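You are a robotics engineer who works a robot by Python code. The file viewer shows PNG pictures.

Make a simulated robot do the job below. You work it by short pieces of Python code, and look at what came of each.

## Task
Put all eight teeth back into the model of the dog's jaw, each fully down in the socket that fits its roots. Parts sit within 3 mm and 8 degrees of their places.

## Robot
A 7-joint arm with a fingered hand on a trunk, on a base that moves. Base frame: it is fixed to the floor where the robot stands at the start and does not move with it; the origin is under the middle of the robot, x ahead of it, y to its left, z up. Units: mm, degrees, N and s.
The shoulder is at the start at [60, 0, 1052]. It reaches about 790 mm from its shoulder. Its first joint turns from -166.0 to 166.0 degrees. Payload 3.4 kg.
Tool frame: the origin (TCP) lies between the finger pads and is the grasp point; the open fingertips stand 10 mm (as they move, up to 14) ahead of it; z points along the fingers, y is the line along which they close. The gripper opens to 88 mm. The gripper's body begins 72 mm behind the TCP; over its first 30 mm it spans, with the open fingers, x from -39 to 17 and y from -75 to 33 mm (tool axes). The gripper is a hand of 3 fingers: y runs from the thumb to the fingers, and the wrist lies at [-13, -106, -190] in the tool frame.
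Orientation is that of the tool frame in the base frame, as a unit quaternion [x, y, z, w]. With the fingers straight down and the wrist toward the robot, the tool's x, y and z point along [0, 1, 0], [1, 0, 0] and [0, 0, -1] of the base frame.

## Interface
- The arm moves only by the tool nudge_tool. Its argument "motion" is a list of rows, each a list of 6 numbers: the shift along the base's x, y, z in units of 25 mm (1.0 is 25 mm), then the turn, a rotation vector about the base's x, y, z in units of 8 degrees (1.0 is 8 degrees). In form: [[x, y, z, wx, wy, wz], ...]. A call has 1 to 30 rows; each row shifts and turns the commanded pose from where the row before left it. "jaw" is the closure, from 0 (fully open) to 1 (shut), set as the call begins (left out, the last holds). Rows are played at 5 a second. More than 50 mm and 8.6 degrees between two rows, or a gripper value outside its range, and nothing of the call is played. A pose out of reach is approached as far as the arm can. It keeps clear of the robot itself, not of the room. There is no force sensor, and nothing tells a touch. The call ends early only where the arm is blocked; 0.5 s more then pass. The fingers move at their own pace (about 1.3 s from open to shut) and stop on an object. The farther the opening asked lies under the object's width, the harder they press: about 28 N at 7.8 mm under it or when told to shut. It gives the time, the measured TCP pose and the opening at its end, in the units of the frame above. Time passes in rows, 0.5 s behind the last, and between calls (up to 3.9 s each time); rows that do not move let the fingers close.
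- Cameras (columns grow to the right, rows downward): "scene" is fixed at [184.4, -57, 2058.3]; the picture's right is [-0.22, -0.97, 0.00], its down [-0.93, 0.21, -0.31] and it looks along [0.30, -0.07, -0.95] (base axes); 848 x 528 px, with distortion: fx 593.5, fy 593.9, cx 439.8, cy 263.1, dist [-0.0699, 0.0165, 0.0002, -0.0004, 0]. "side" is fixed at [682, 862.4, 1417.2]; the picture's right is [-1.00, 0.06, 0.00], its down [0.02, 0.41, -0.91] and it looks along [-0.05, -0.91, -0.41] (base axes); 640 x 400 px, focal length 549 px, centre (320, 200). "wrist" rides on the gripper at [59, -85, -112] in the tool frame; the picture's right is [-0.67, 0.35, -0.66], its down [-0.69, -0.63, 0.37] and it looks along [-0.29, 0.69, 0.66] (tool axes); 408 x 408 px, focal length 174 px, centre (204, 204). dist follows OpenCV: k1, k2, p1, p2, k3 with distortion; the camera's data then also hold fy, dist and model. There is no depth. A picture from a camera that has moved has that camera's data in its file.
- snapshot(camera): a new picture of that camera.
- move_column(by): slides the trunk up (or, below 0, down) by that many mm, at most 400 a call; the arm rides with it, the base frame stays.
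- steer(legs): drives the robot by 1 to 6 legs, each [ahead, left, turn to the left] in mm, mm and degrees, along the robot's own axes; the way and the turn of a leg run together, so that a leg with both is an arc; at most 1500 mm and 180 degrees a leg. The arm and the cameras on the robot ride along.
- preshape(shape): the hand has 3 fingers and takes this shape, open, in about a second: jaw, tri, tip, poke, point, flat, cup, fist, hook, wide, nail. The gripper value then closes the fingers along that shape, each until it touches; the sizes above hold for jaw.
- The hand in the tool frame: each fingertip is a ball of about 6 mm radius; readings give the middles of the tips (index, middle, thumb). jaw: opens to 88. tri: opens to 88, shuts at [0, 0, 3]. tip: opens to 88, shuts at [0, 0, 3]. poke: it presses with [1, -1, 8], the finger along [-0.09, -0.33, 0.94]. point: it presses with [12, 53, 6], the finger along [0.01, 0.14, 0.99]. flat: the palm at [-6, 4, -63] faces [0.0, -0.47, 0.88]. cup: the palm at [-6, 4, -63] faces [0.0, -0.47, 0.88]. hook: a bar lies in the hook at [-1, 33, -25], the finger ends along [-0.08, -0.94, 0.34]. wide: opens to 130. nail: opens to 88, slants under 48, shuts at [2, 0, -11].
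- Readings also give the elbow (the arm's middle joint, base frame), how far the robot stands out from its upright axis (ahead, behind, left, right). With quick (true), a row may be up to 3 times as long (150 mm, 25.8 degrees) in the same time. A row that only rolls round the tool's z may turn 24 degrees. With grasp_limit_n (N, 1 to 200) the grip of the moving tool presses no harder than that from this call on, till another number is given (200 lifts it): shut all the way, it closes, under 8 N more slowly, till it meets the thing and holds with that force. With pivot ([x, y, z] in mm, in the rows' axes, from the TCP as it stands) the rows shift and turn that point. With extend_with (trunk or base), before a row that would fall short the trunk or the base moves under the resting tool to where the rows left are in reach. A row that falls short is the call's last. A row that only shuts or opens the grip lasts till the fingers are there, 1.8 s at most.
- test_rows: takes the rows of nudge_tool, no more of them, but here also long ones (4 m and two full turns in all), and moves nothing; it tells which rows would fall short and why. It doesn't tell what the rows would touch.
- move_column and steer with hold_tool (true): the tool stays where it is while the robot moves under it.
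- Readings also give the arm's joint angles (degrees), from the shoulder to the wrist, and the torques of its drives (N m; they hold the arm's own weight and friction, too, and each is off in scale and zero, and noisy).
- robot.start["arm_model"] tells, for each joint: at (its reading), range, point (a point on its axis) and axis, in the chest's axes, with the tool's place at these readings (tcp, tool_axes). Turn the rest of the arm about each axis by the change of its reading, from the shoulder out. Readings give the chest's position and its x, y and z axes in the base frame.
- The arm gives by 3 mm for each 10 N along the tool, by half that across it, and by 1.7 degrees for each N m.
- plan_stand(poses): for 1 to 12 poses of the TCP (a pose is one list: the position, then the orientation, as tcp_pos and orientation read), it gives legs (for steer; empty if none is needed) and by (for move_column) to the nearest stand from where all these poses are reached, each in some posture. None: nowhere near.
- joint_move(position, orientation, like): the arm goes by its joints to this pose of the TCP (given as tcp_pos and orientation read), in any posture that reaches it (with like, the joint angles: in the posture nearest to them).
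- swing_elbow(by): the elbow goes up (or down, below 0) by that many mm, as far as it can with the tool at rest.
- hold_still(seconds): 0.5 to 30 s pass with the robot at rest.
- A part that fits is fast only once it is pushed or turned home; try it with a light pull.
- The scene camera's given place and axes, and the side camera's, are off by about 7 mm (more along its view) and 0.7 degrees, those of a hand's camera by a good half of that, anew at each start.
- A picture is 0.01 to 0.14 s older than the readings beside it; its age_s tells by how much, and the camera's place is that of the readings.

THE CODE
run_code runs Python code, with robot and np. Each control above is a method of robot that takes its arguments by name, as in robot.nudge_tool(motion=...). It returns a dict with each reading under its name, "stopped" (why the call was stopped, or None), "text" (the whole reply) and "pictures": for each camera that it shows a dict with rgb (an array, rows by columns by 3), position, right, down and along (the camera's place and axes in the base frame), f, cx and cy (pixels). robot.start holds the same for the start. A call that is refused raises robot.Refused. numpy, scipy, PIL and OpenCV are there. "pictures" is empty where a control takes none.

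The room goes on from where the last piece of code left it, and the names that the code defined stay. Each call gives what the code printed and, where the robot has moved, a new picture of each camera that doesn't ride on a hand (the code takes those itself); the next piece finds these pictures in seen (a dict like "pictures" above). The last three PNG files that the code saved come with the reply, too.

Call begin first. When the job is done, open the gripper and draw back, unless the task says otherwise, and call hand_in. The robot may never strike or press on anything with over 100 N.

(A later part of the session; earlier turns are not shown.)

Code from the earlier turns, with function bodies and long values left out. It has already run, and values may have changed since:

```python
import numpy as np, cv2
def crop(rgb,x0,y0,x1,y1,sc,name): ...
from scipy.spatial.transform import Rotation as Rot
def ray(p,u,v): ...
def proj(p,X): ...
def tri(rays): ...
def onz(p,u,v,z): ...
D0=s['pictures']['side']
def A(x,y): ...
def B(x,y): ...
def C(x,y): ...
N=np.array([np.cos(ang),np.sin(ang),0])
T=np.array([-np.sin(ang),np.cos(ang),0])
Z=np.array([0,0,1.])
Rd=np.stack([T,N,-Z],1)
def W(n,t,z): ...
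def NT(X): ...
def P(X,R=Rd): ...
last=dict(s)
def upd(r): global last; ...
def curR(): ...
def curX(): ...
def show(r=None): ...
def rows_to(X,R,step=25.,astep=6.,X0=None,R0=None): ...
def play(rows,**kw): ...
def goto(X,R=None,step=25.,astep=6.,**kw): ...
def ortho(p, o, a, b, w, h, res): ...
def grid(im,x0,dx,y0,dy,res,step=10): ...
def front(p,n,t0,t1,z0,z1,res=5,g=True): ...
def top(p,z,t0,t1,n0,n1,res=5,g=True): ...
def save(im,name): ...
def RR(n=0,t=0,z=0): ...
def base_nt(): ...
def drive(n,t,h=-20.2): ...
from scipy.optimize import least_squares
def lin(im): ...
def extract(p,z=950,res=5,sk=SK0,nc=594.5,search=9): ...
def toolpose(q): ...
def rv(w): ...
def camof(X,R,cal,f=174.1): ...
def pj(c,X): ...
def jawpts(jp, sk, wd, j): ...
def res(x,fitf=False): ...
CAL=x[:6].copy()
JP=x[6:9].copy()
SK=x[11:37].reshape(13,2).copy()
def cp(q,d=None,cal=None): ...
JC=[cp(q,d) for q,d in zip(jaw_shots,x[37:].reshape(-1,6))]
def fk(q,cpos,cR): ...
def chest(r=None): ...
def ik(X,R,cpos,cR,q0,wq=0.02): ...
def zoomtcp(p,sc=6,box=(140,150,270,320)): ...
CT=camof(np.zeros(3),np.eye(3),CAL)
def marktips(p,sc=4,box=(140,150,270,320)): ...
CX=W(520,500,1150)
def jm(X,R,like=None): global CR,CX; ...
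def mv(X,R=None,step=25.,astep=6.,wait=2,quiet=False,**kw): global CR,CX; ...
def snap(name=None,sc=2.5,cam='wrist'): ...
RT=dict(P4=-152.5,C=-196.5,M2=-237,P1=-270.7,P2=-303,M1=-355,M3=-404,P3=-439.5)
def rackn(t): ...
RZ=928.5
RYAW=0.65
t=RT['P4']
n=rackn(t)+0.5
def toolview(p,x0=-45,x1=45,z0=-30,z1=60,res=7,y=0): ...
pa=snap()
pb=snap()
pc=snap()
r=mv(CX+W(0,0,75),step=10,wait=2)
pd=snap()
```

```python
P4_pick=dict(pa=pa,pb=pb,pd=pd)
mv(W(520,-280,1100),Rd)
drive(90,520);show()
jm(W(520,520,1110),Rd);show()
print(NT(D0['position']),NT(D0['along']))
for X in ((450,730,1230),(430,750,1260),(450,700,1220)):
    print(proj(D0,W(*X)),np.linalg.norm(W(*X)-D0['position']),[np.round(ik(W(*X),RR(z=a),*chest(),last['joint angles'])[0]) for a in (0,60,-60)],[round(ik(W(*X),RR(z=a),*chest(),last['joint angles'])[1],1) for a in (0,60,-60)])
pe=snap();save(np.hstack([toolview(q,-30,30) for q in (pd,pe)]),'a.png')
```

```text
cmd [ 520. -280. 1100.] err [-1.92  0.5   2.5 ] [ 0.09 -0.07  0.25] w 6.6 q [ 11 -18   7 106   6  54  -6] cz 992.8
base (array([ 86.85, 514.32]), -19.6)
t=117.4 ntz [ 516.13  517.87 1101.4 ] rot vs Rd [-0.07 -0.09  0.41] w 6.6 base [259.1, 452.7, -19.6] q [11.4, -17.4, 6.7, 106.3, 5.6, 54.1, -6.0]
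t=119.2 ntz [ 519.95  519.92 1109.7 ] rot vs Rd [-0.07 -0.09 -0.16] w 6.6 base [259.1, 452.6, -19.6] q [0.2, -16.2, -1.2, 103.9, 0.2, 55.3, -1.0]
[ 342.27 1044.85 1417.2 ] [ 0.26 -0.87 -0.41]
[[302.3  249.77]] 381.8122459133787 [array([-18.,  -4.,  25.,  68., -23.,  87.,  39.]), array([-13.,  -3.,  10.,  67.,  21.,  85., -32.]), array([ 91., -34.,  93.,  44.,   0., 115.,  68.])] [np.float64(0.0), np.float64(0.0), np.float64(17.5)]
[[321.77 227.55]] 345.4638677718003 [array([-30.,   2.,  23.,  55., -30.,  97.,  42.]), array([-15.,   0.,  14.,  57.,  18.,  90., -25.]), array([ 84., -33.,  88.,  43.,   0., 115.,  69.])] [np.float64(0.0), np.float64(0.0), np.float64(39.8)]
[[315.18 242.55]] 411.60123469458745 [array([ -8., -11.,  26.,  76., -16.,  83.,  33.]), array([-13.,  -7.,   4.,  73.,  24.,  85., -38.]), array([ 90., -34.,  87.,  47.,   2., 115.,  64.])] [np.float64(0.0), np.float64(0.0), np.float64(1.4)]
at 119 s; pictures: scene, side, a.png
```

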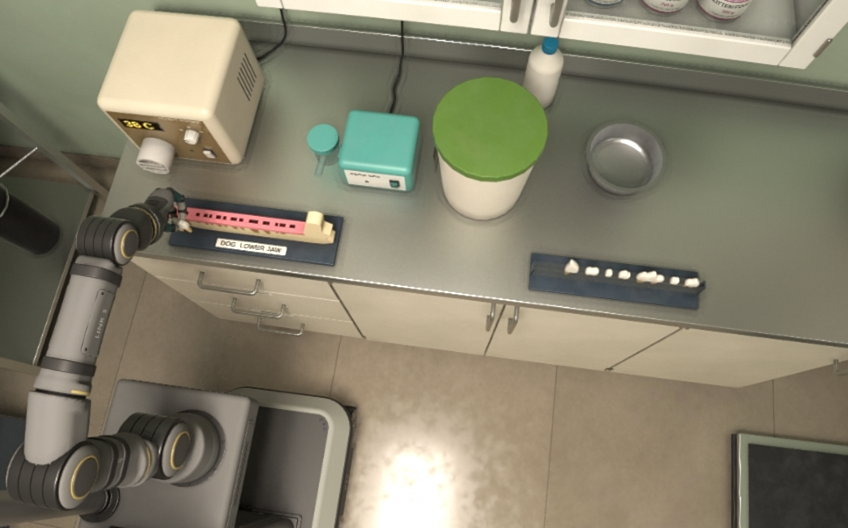

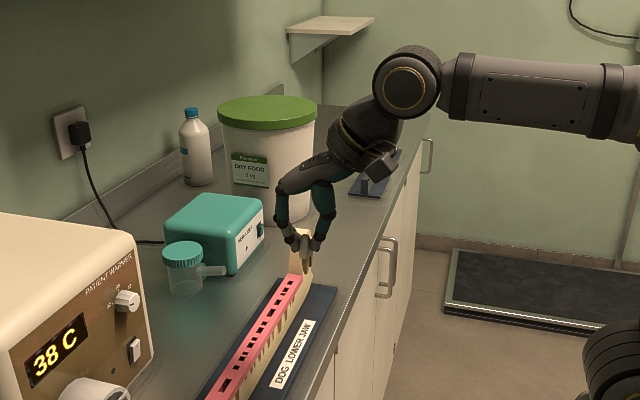

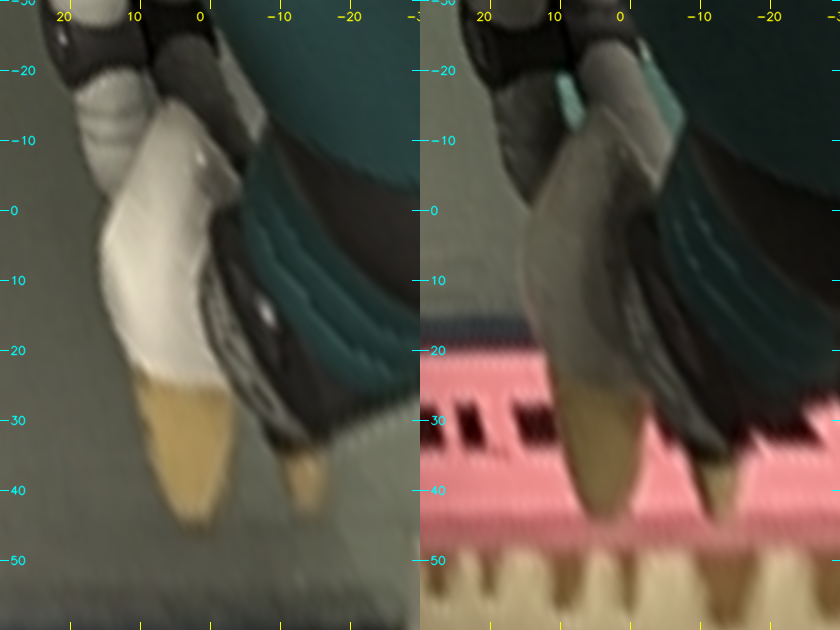

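```python
def toolcam(p,X=None,R=None):
    # a fixed camera expressed in the tool frame
    X=p['tcp'] if X is None else X;R=p['R'] if R is None else R
    c={k:v for k,v in p.items()}
    c['position']=R.T@(np.array(p['position'])-X)
    for k in('right','down','along'):c[k]=R.T@np.array(p[k])
    return c
def zoomat(p,X,half=50,sc=7):
    u,v=proj(p,X)[0];u=int(u);v=int(v)
    im=np.pad(p['rgb'],((half,half),(half,half),(0,0)))[v:v+2*half,u:u+2*half]
    return cv2.resize(im,None,fx=sc,fy=sc,interpolation=cv2.INTER_CUBIC)
SHOW=W(440,745,1250)
d=D0['position']-SHOW;az=np.degrees(np.arctan2(-(d@N),d@T));print(az)
r=mv(SHOW,RR(z=az),wait=3);s1=snap(cam='side');w1=snap();print(r['fingertips'])
r=mv(SHOW,RR(z=az+60),wait=3);s2=snap(cam='side');print(r['fingertips'])
save(np.hstack([zoomat(q,SHOW-15*Z,55,7) for q in (s1,s2)]),'a.png')
```

```text
18.05284297396188
cmd [ 440.  745. 1250.] err [-0.52 -1.73 -0.9 ] [ 0.21 -0.1   0.04] w 6.5 q [-12  -4  28  64 -11  85  20] cz 992.4
[[8.4, 8.1, 2.8], [-7.0, 8.1, 3.1], [1.0, -10.7, 1.0]]
cmd [ 440.  745. 1250.] err [-0.14 -0.74  0.7 ] [ 0.02 -0.23 -0.01] w 5.6 q [ -8   7  18  52  26  96 -43] cz 992.4
[[8.4, 8.1, 2.8], [-7.0, 8.1, 3.1], [0.6, -11.4, 3.3]]
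at 125 s; pictures: scene, side, a.png
```

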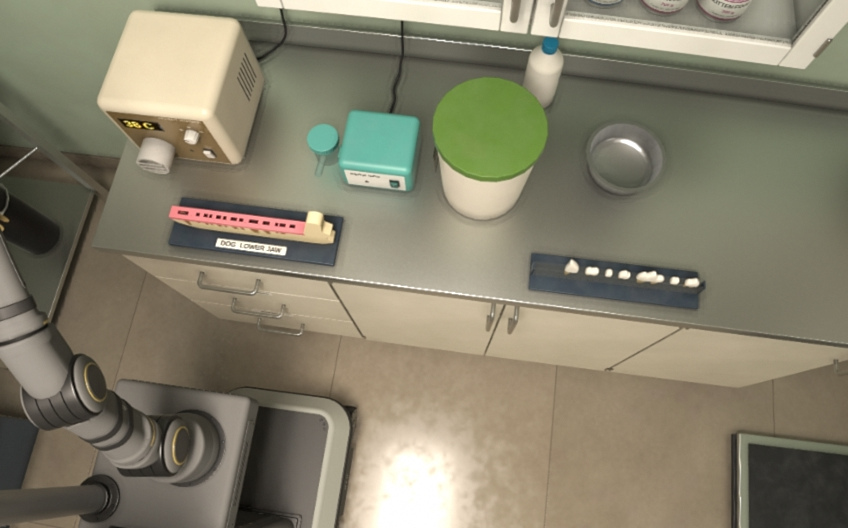

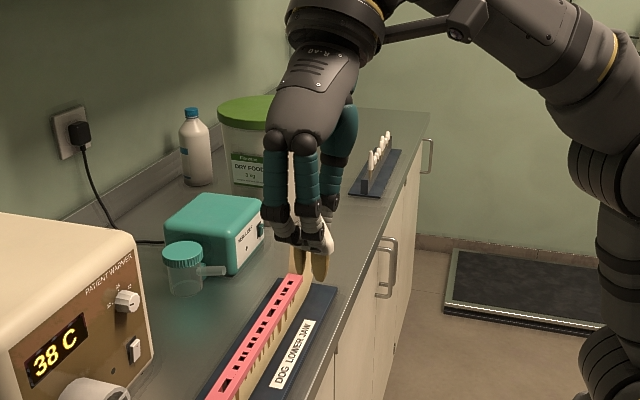

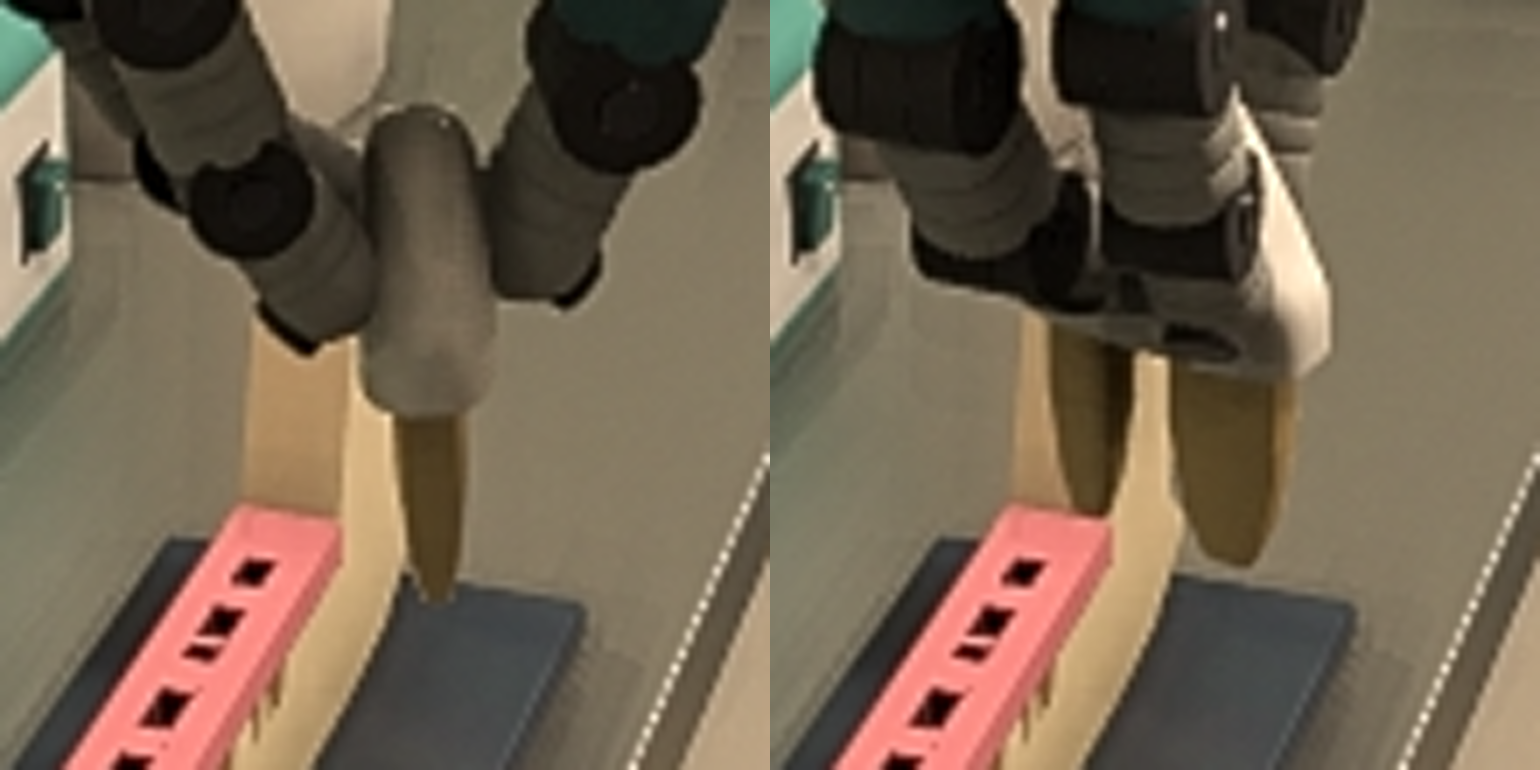

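```python
SK[0]=[612.6,590.2];SKW=7.24
def locate(p,verbose=True):
    c=cp(p);ob=extract(c,z=JP[1],sk=SK,search=4)
    X,R=toolpose(p)
    if len(ob)==0:print('no sockets');return X,R
    def f(d):
        c=camof(X+d[:3],rv(d[3:])@R,CAL)
        return np.concatenate([d/np.array([1,1,.6,.15,.15,.2])]+[((pj(c,jawpts(JP,SK,SKW,j))-uv)/0.25).ravel() for j,uv,b in ob])
    so=least_squares(f,np.zeros(6),loss='soft_l1');d=so.x
    X2=X+d[:3];R2=rv(d[3:])@R
    if verbose:print('socks',sorted(j for j,_,_ in ob),'corr',NT(d[:3]),NT(d[3:]),'rms %.2f'%np.sqrt(np.mean(so.fun**2)),'true',NT(X2),'true-cmd',NT(X2-p['CX']),NT(Rot.from_matrix(R2@p['CR'].T).as_rotvec(degrees=True)))
    p['XR']=(X2,R2);return X2,R2
def jn(t):return JP[0]-(t-480)*np.tan(np.radians(JP[2]))
GZ=JP[1]
mv(W(520,520,1110),Rd)
mv(W(600,487,1030),RR(z=0.14));pw=snap();locate(pw)
mv(W(600,487,998),step=8,wait=3);pw=snap();X2,R2=locate(pw);ps=snap(cam='side')
def both(pw,ps,X2,R2,t,name='a.png'):
    c=camof(X2,R2,CAL);c['rgb']=pw['rgb']
    a=front(c,jn(t),t-40,t+40,GZ-25,GZ+75,7)
    b=zoomat(ps,W(jn(t),t,GZ+20),50,7)
    save(np.hstack([a[:700],toolview(pw,-30,30,-35,65)[:700],b]),name)
both(pw,ps,X2,R2,486)
```

```text
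cmd [ 520.  520. 1110.] err [-1.54  0.22  0.2 ] [ 0.    0.   -0.16] w 5.5 q [ 15 -16  10 104   6  56  -5] cz 992.4
cmd [ 600.  487. 1030.] err [-1.19  0.77  1.3 ] [-0.16 -0.03 -0.21] w 5.7 q [ 16   1   9 101   5  41  -9] cz 992.4
socks [1, 2, 3, 4, 5, 6, 7, 8, 9, 10, 11, 12] corr [ 0.39  0.07 -0.22] [ 0.05 -0.01  0.04] rms 0.40 true [ 600.22  487.31 1030.96] true-cmd [0.22 0.31 0.96] [-0.05 -0.06 -0.26]
cmd [600. 487. 998.] err [-0.62 -0.51  1.2 ] [-0.16 -0.03 -0.21] w 5.7 q [ 16   2   9 106   6  35 -10] cz 992.4
socks [1, 2, 3, 4, 5, 6, 7, 8, 9, 10, 11, 12] corr [ 1.11  0.24 -0.27] [ 0.09 -0.    0.01] rms 0.45 true [600.63 486.55 998.63] true-cmd [ 0.63 -0.45  0.63] [-0.02  0.01 -0.28]
at 131 s; pictures: scene, side, a.png
```

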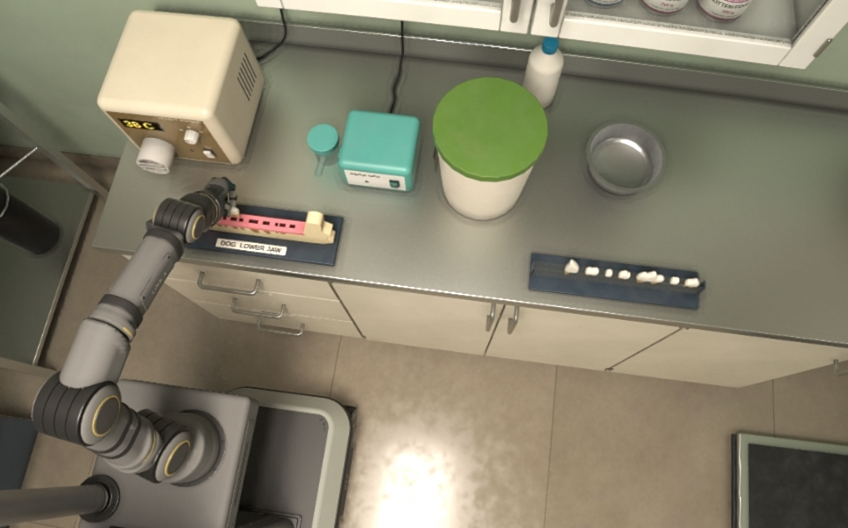

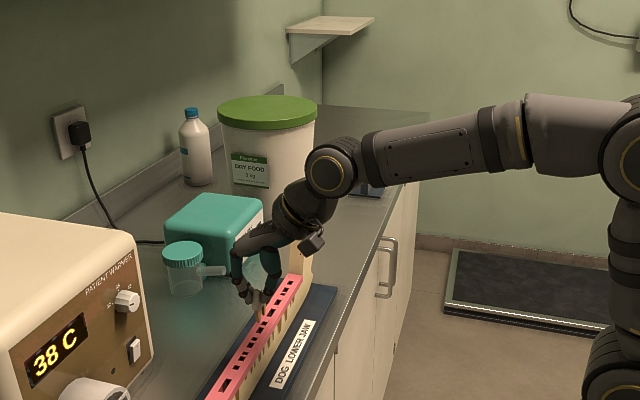

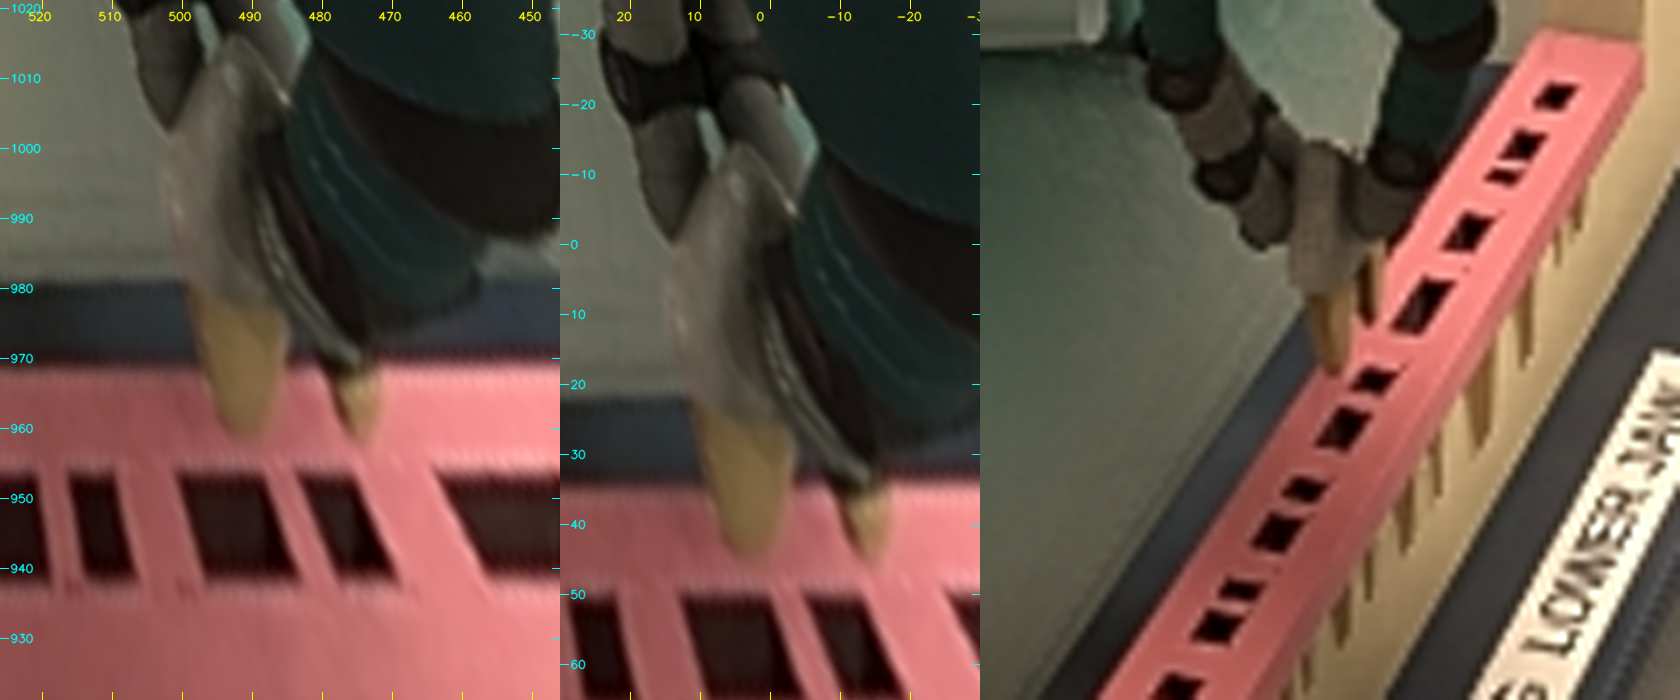

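```python
def look(t,name='a.png'):
    global pw,ps,X2,R2
    pw=snap();X2,R2=locate(pw);ps=snap(cam='side');both(pw,ps,X2,R2,t,name);print('tips',last['fingertips'],'tq',last['joint torques'])
mv(W(599,487.5,987),step=4,wait=3);look(486,'a.png')
mv(W(599,487.5,979),step=2,wait=3);look(486,'b.png')
```

```text
cmd [599.  487.5 987. ] err [ 1.45 -0.73  1.4 ] [-0.16 -0.03 -0.21] w 5.7 q [ 16   3   9 107   6  33 -10] cz 992.4
socks [1, 2, 3, 4, 5, 8, 9, 10, 11, 12] corr [ 0.52 -0.17 -0.51] [0.07 0.   0.01] rms 0.56 true [599.96 487.1  987.95] true-cmd [ 0.96 -0.4   0.95] [-0.01 -0.05 -0.27]
tips [[8.4, 8.1, 2.8], [-7.0, 8.1, 3.1], [0.9, -11.6, 3.0]] tq [-0.37, -7.18, 0.33, -5.23, 0.07, -0.45, 0.03]
cmd [599.  487.5 979. ] err [-0.04 -1.59  0.9 ] [-0.16 -0.03 -0.21] w 5.7 q [ 16   3   9 108   6  32 -11] cz 992.4
socks [1, 2, 3, 4, 5, 9, 10, 11, 12] corr [ 0.01 -0.27 -0.55] [ 0.02  0.01 -0.05] rms 0.50 true [599.32 486.44 979.43] true-cmd [ 0.32 -1.06  0.43] [-0.03 -0.02 -0.28]
tips [[8.4, 8.1, 2.8], [-7.0, 8.1, 3.1], [0.9, -11.6, 3.0]] tq [-0.39, -7.1, 0.39, -5.21, 0.04, -0.47, 0.05]
at 134 s; pictures: scene, side, a.png, b.png
```

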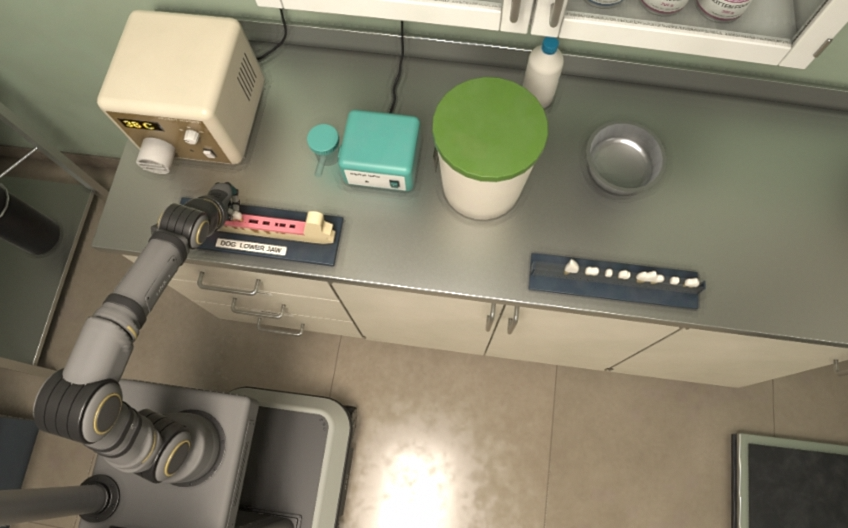

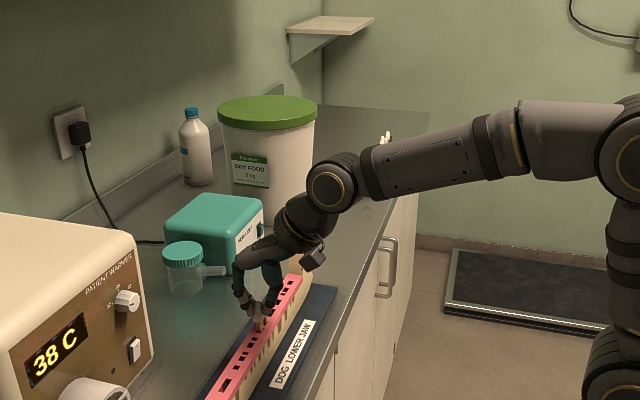

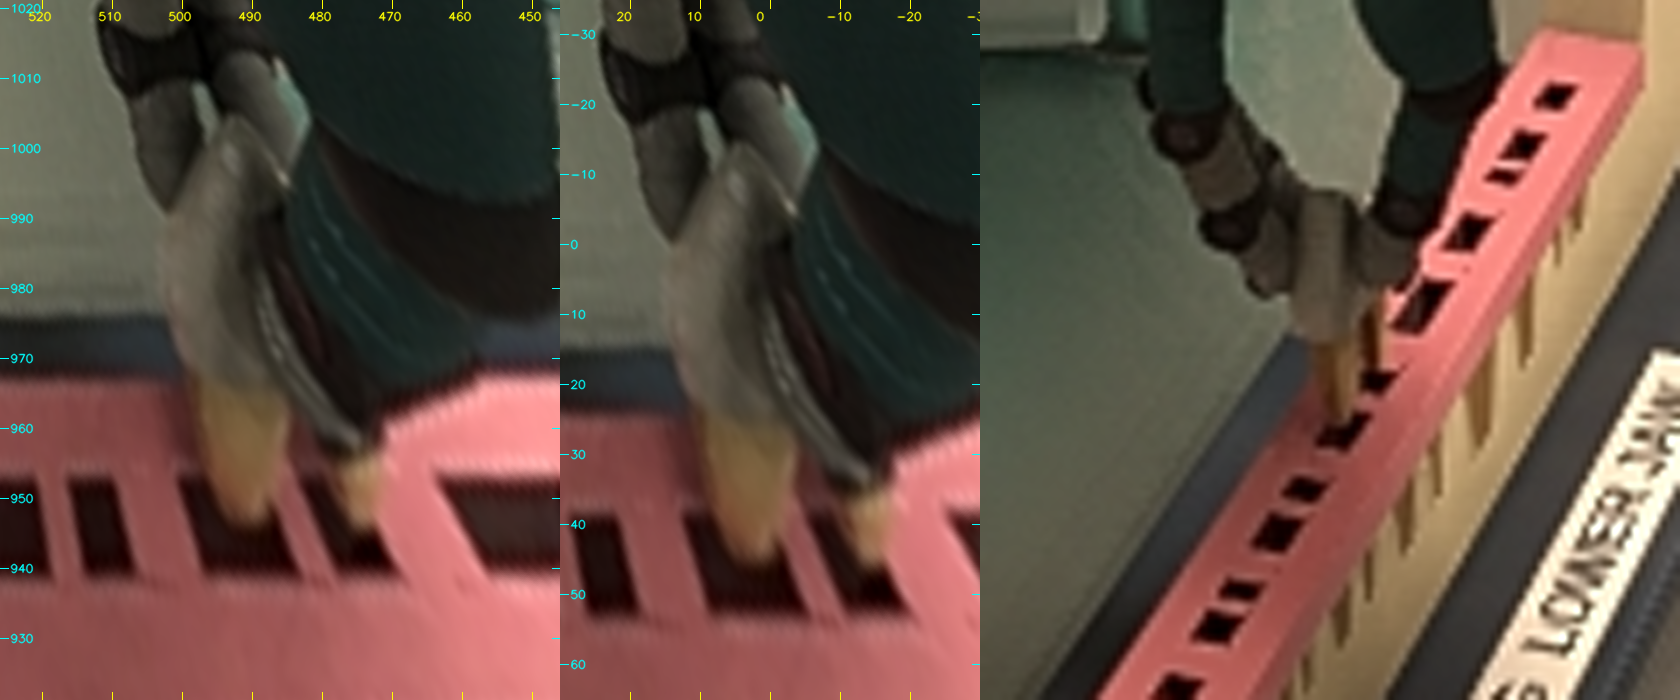

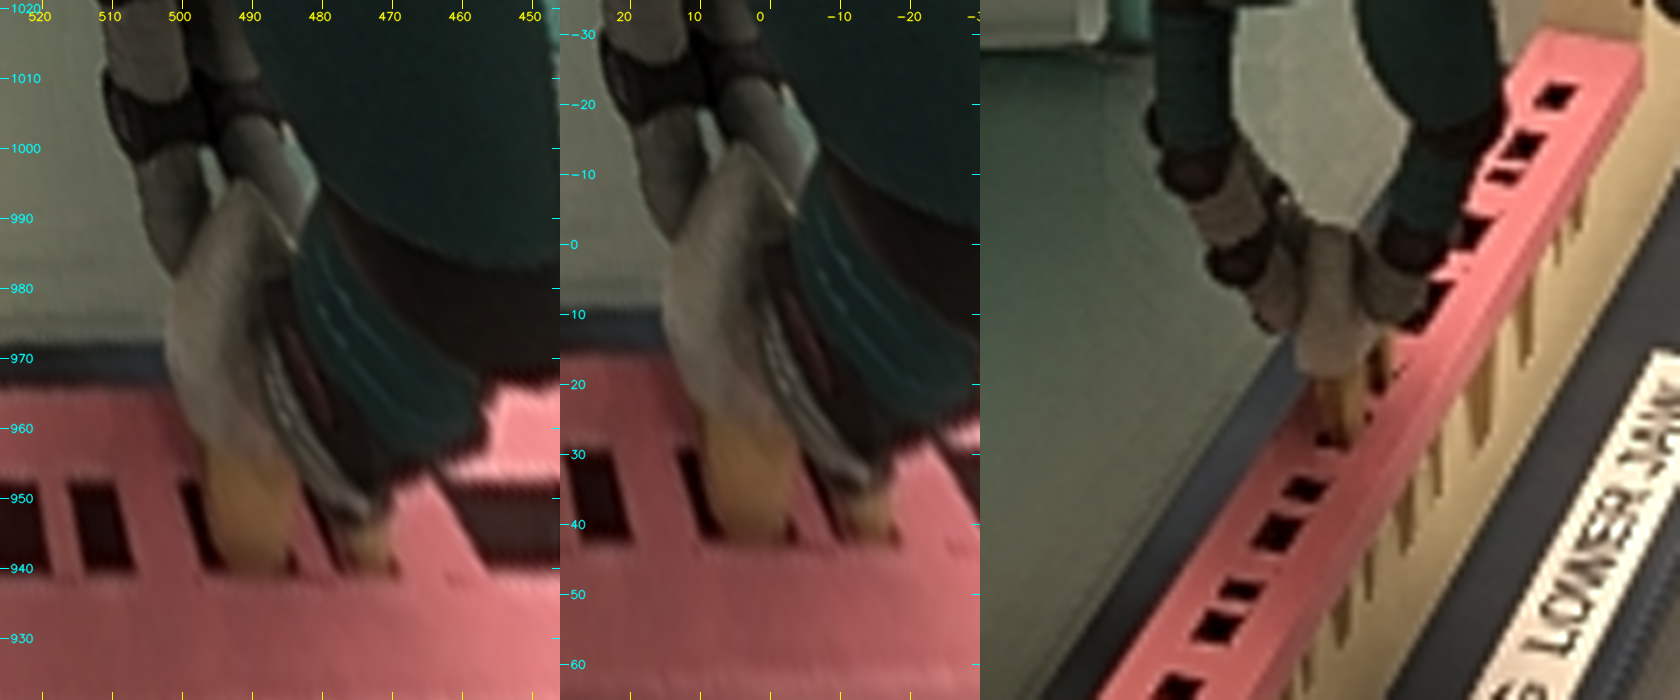

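```python
mv(W(599.3,488.5,968),step=2,wait=3);look(486,'a.png')
mv(W(599.3,488.5,959.5),step=2,wait=3);look(486,'b.png')
```

```text
cmd [599.3 488.5 968. ] err [-1.42 -0.54 -0.1 ] [-0.16 -0.03 -0.21] w 5.7 q [ 15   4   9 110   6  30 -10] cz 992.4
socks [1, 2, 3, 4, 9, 10, 11, 12] corr [ 1.63  0.18 -0.39] [ 0.1   0.   -0.04] rms 0.61 true [600.29 487.81 967.86] true-cmd [ 0.99 -0.69 -0.14] [-0.03 -0.05 -0.26]
tips [[8.4, 8.1, 2.8], [-7.0, 8.1, 3.1], [0.0, -11.2, 3.0]] tq [-0.43, -6.74, 0.39, -5.36, 0.09, -0.63, 0.05]
cmd [599.3 488.5 959.5] err [-0.25 -0.54  0.9 ] [-0.16 -0.03 -0.21] w 6.6 q [ 15   4   9 110   6  28 -11] cz 992.4
socks [1, 2, 3, 4, 9, 10, 11, 12] corr [ 0.74 -0.02 -0.3 ] [0.08 0.01 0.01] rms 0.85 true [600.1  487.93 960.46] true-cmd [ 0.8  -0.57  0.96] [-0.04 -0.02 -0.28]
tips [[8.4, 8.1, 2.8], [-7.0, 8.1, 3.1], [-0.3, -10.4, 2.2]] tq [-0.69, -6.41, 0.76, -4.92, 0.15, -0.49, 0.05]
at 138 s; pictures: scene, side, a.png, b.png
```

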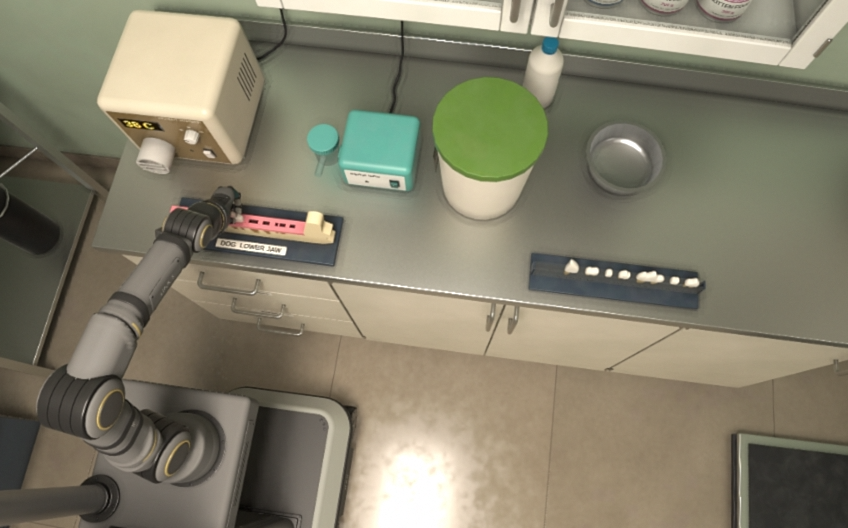

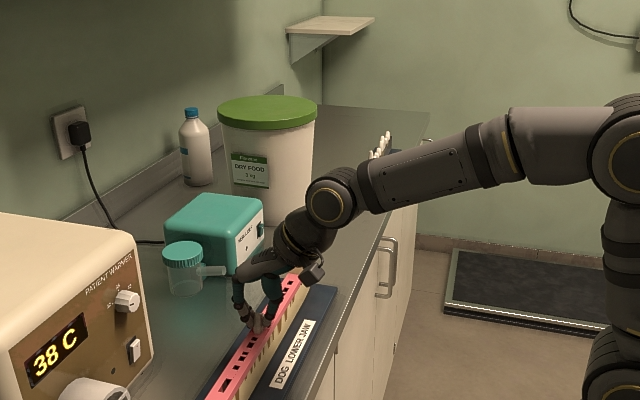

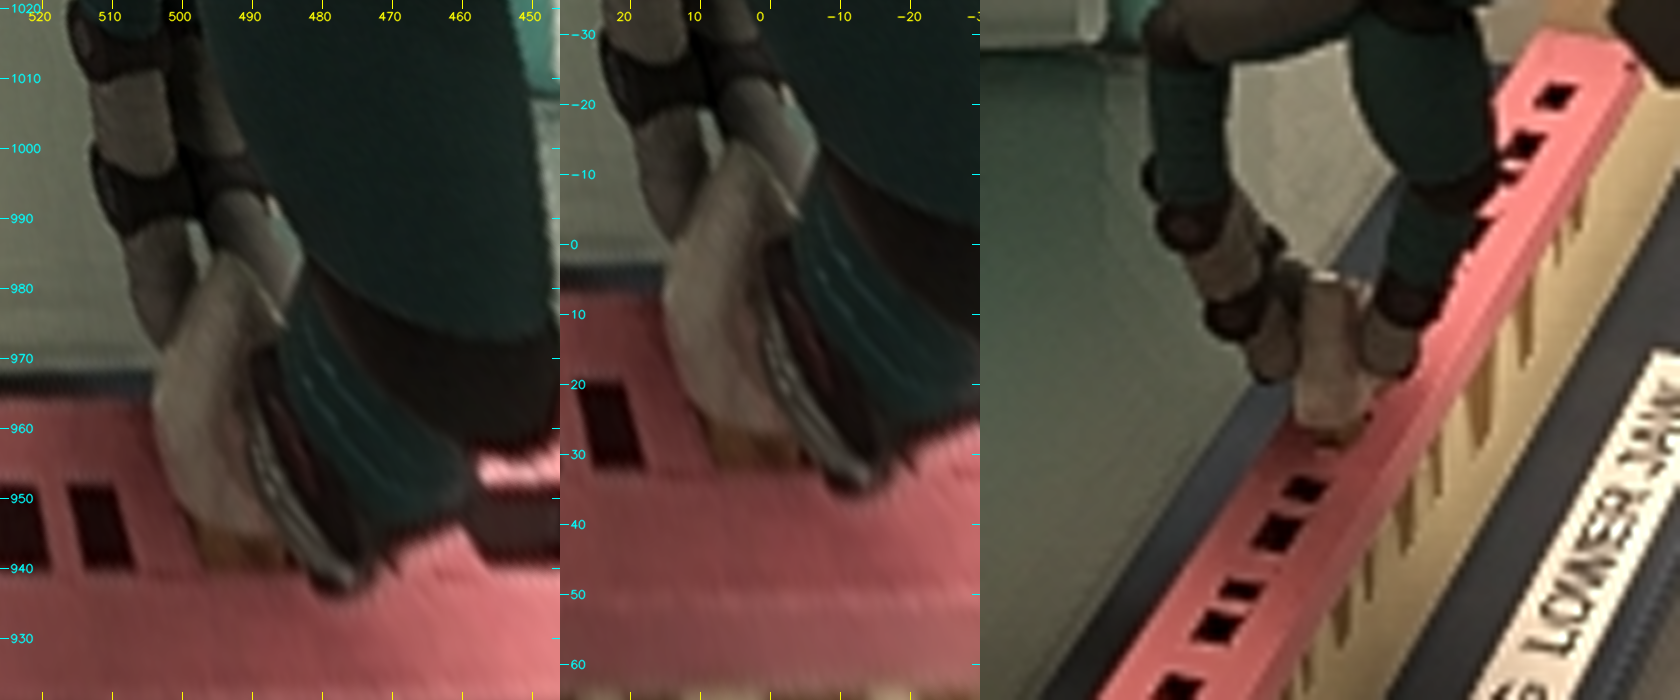

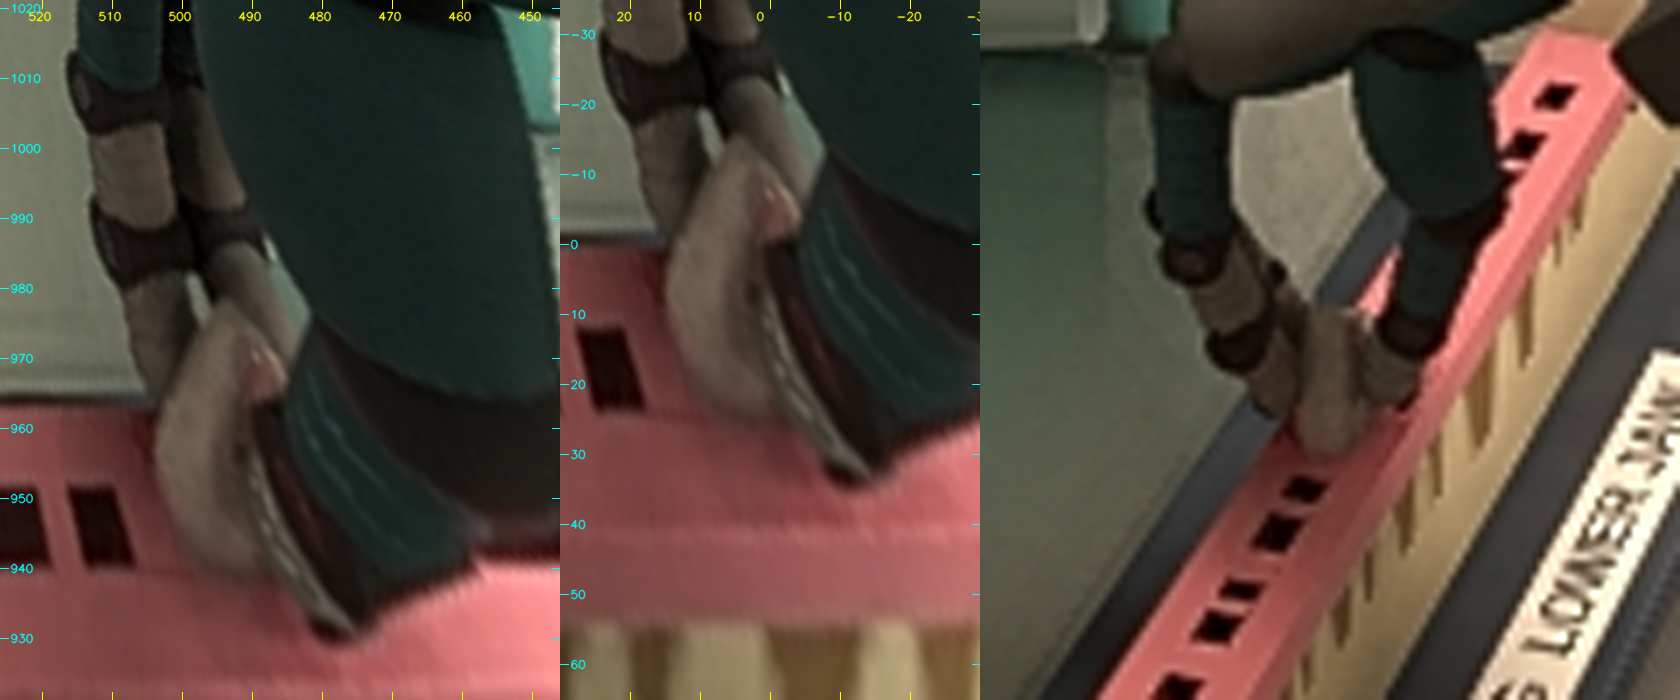

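```python
mv(W(599,488,957.5),step=1,wait=3);look(486,'a.png')
mv(CX,jaw=0.62,wait=5)
mv(W(599,488,1000),step=8,wait=2)
mv(W(600,450,1010),wait=3);look(486,'b.png')
```

```text
cmd [599.  488.  957.5] err [-0.52  0.07  2.6 ] [-0.07 -0.09 -0.21] w 6.6 q [ 15   4   9 111   6  28 -11] cz 992.4
socks [1, 2, 3, 4, 9, 10, 11, 12] corr [ 1.06 -0.53 -0.08] [0.02 0.   0.02] rms 0.76 true [599.55 487.67 959.91] true-cmd [ 0.55 -0.33  2.41] [-0.05 -0.11 -0.25]
tips [[8.4, 8.1, 2.8], [-7.0, 8.1, 3.1], [-0.3, -10.4, 2.2]] tq [-0.38, -5.29, 0.4, -3.51, 0.0, -0.11, 0.0]
cmd [599.  488.  957.5] err [-0.07 -0.29  0.6 ] [-0.16 -0.03 -0.21] w 32.3 q [ 15   4   9 111   6  28 -11] cz 992.4
cmd [ 599.  488. 1000.] err [ 0.34 -0.25  0.5 ] [-0.09  0.07 -0.3 ] w 32.4 q [ 15   2   8 106   6  36 -10] cz 992.4
cmd [ 600.  450. 1010.] err [-0.92 -0.92  0.8 ] [ 0.   0.  -0.3] w 32.4 q [ 19   3   6 102  11  38 -19] cz 992.4
socks [1, 2, 3, 4, 5, 8, 12] corr [ 1.22 -0.56 -0.43] [ 0.01 -0.01  0.08] rms 0.40 true [ 600.85  449.   1010.01] true-cmd [ 0.85 -1.    0.01] [ 0.03 -0.09 -0.26]
tips [[6.9, 21.8, 3.9], [-7.3, 22.1, 3.2], [0.2, -23.8, 3.2]] tq [-0.54, -7.33, 0.43, -4.95, 0.02, -0.49, 0.07]
at 145 s; pictures: scene, side, a.png, b.png
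```

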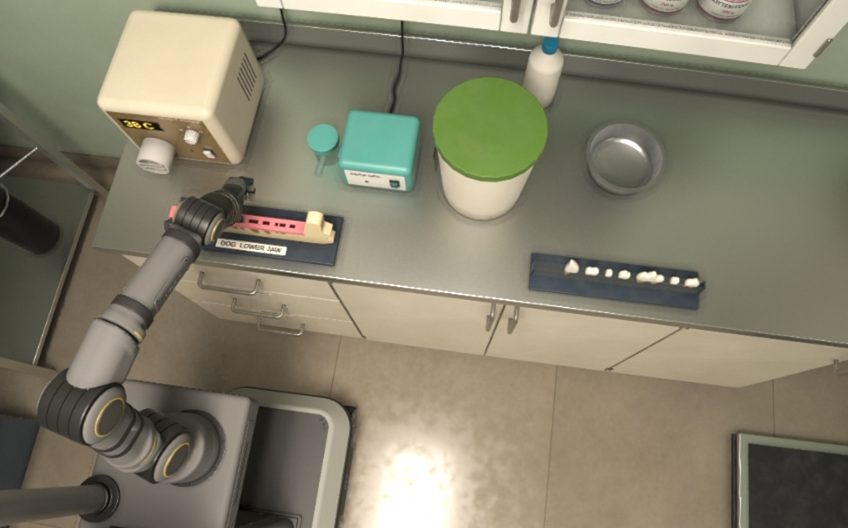

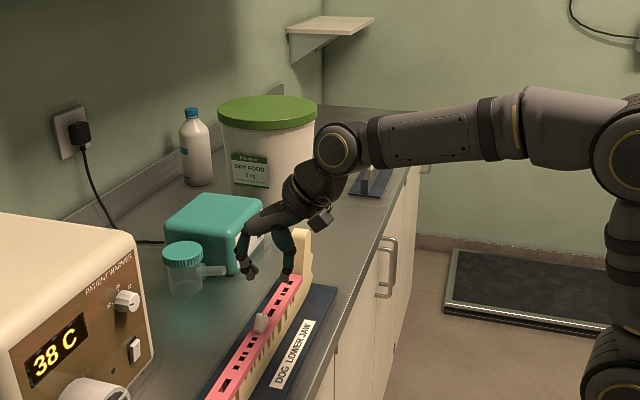

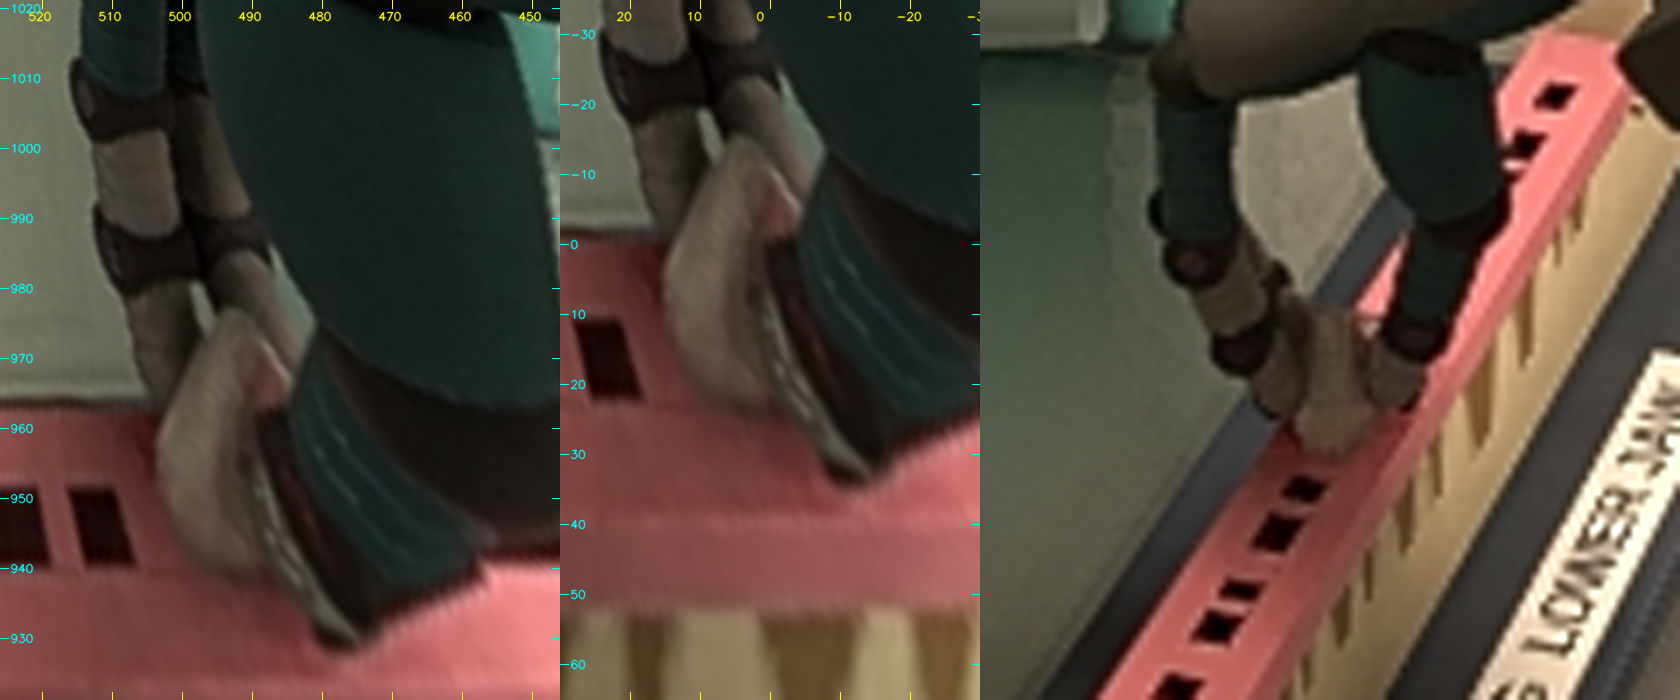

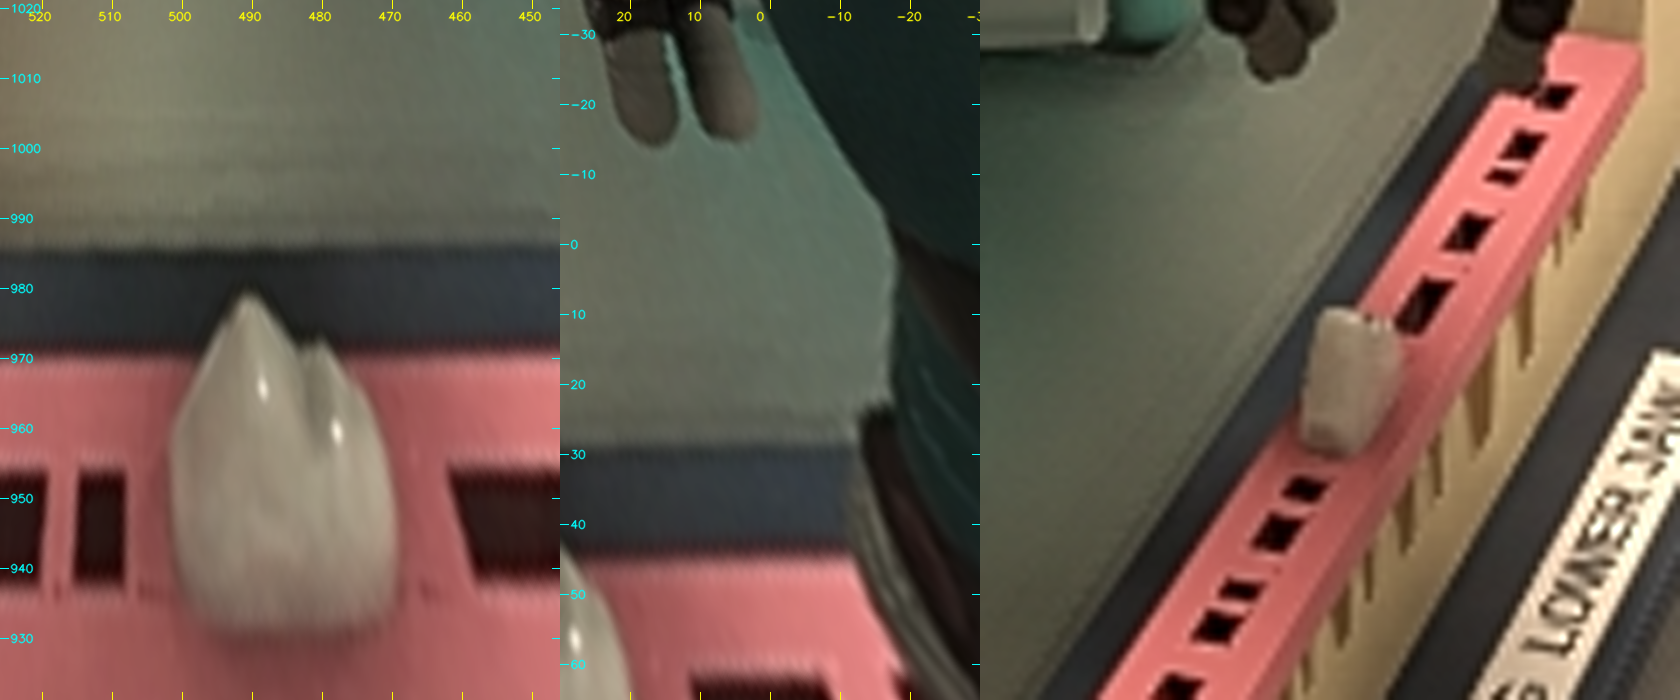

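```python
save(np.hstack([front(JC[i],586.5,280,400,900,1040,4.5) for i in (3,4,6)]),'a.png')
```

```text
at 145 s; pictures: a.png
```

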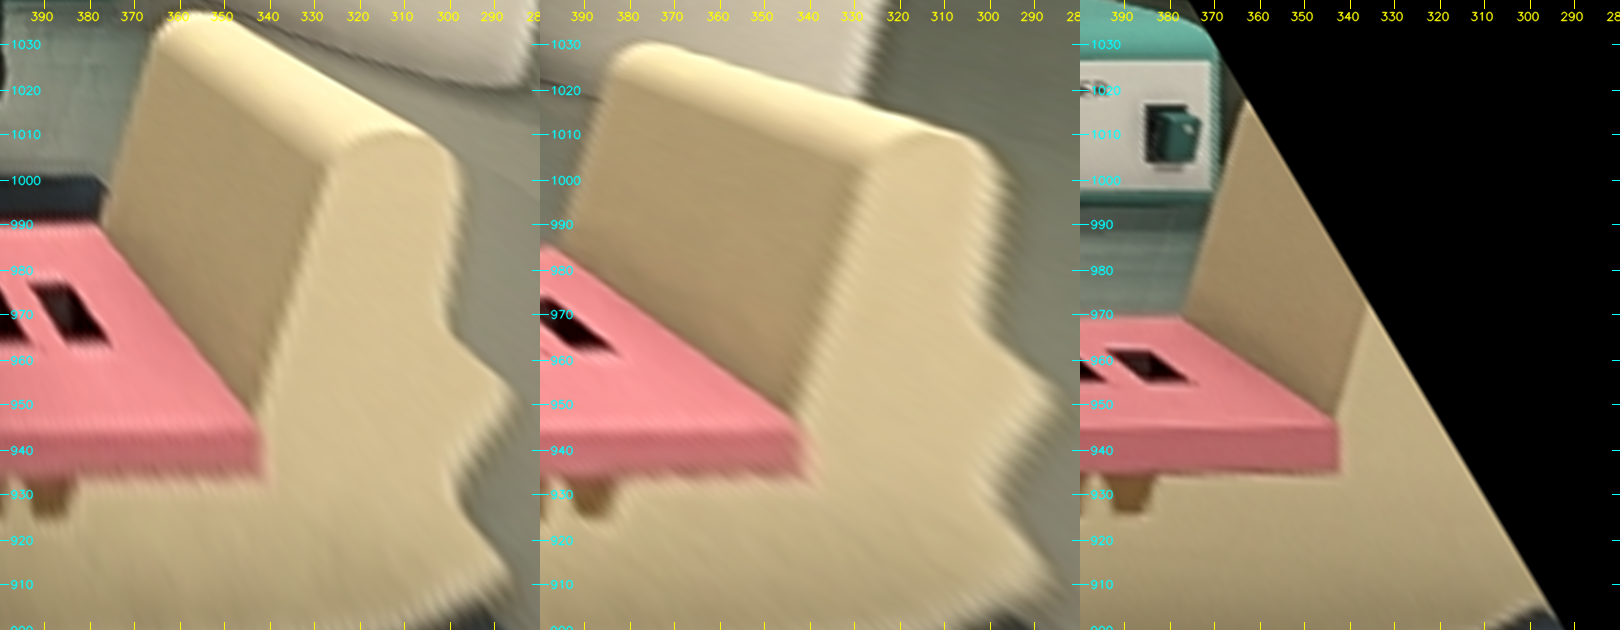

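```python
def to_rack(bt,bn=90):
    mv(W(520,CX@T,1100),Rd,quiet=True)
    drive(bn,bt)
def prepick(name,shape,dt=0,h=11.5):
    t=RT[name]+dt;n=rackn(t)+0.5
    jm(W(n,t,1040),RR(z=RYAW))
    if last['shape']!=shape:upd(robot.preshape(shape=shape))
    mv(W(n,t,995),jaw=0.62,wait=5,quiet=True)
    mv(W(n,t,RZ+h),step=8,wait=3);return snap()
to_rack(-380)
pa=prepick('M3','tip',h=11)
save(np.hstack([toolview(pa),marktips(pa,5)[:630]]),'a.png')
```

```text
base (array([  92.94, -387.86]), -19.2)
cmd [ 589.42 -404.    995.  ] err [ 0.2   3.03 -0.2 ] [ 0.07  0.09 -0.4 ] w 34.1 q [ 11  -1   5 110   6  34  -9] cz 992.6
cmd [ 589.42 -404.    939.5 ] err [ 0.08  0.75 -0.2 ] [ 0.07  0.09 -0.4 ] w 34.5 q [ 11   3   5 117   8  24 -12] cz 992.6
at 157 s; pictures: scene, side, a.png
```

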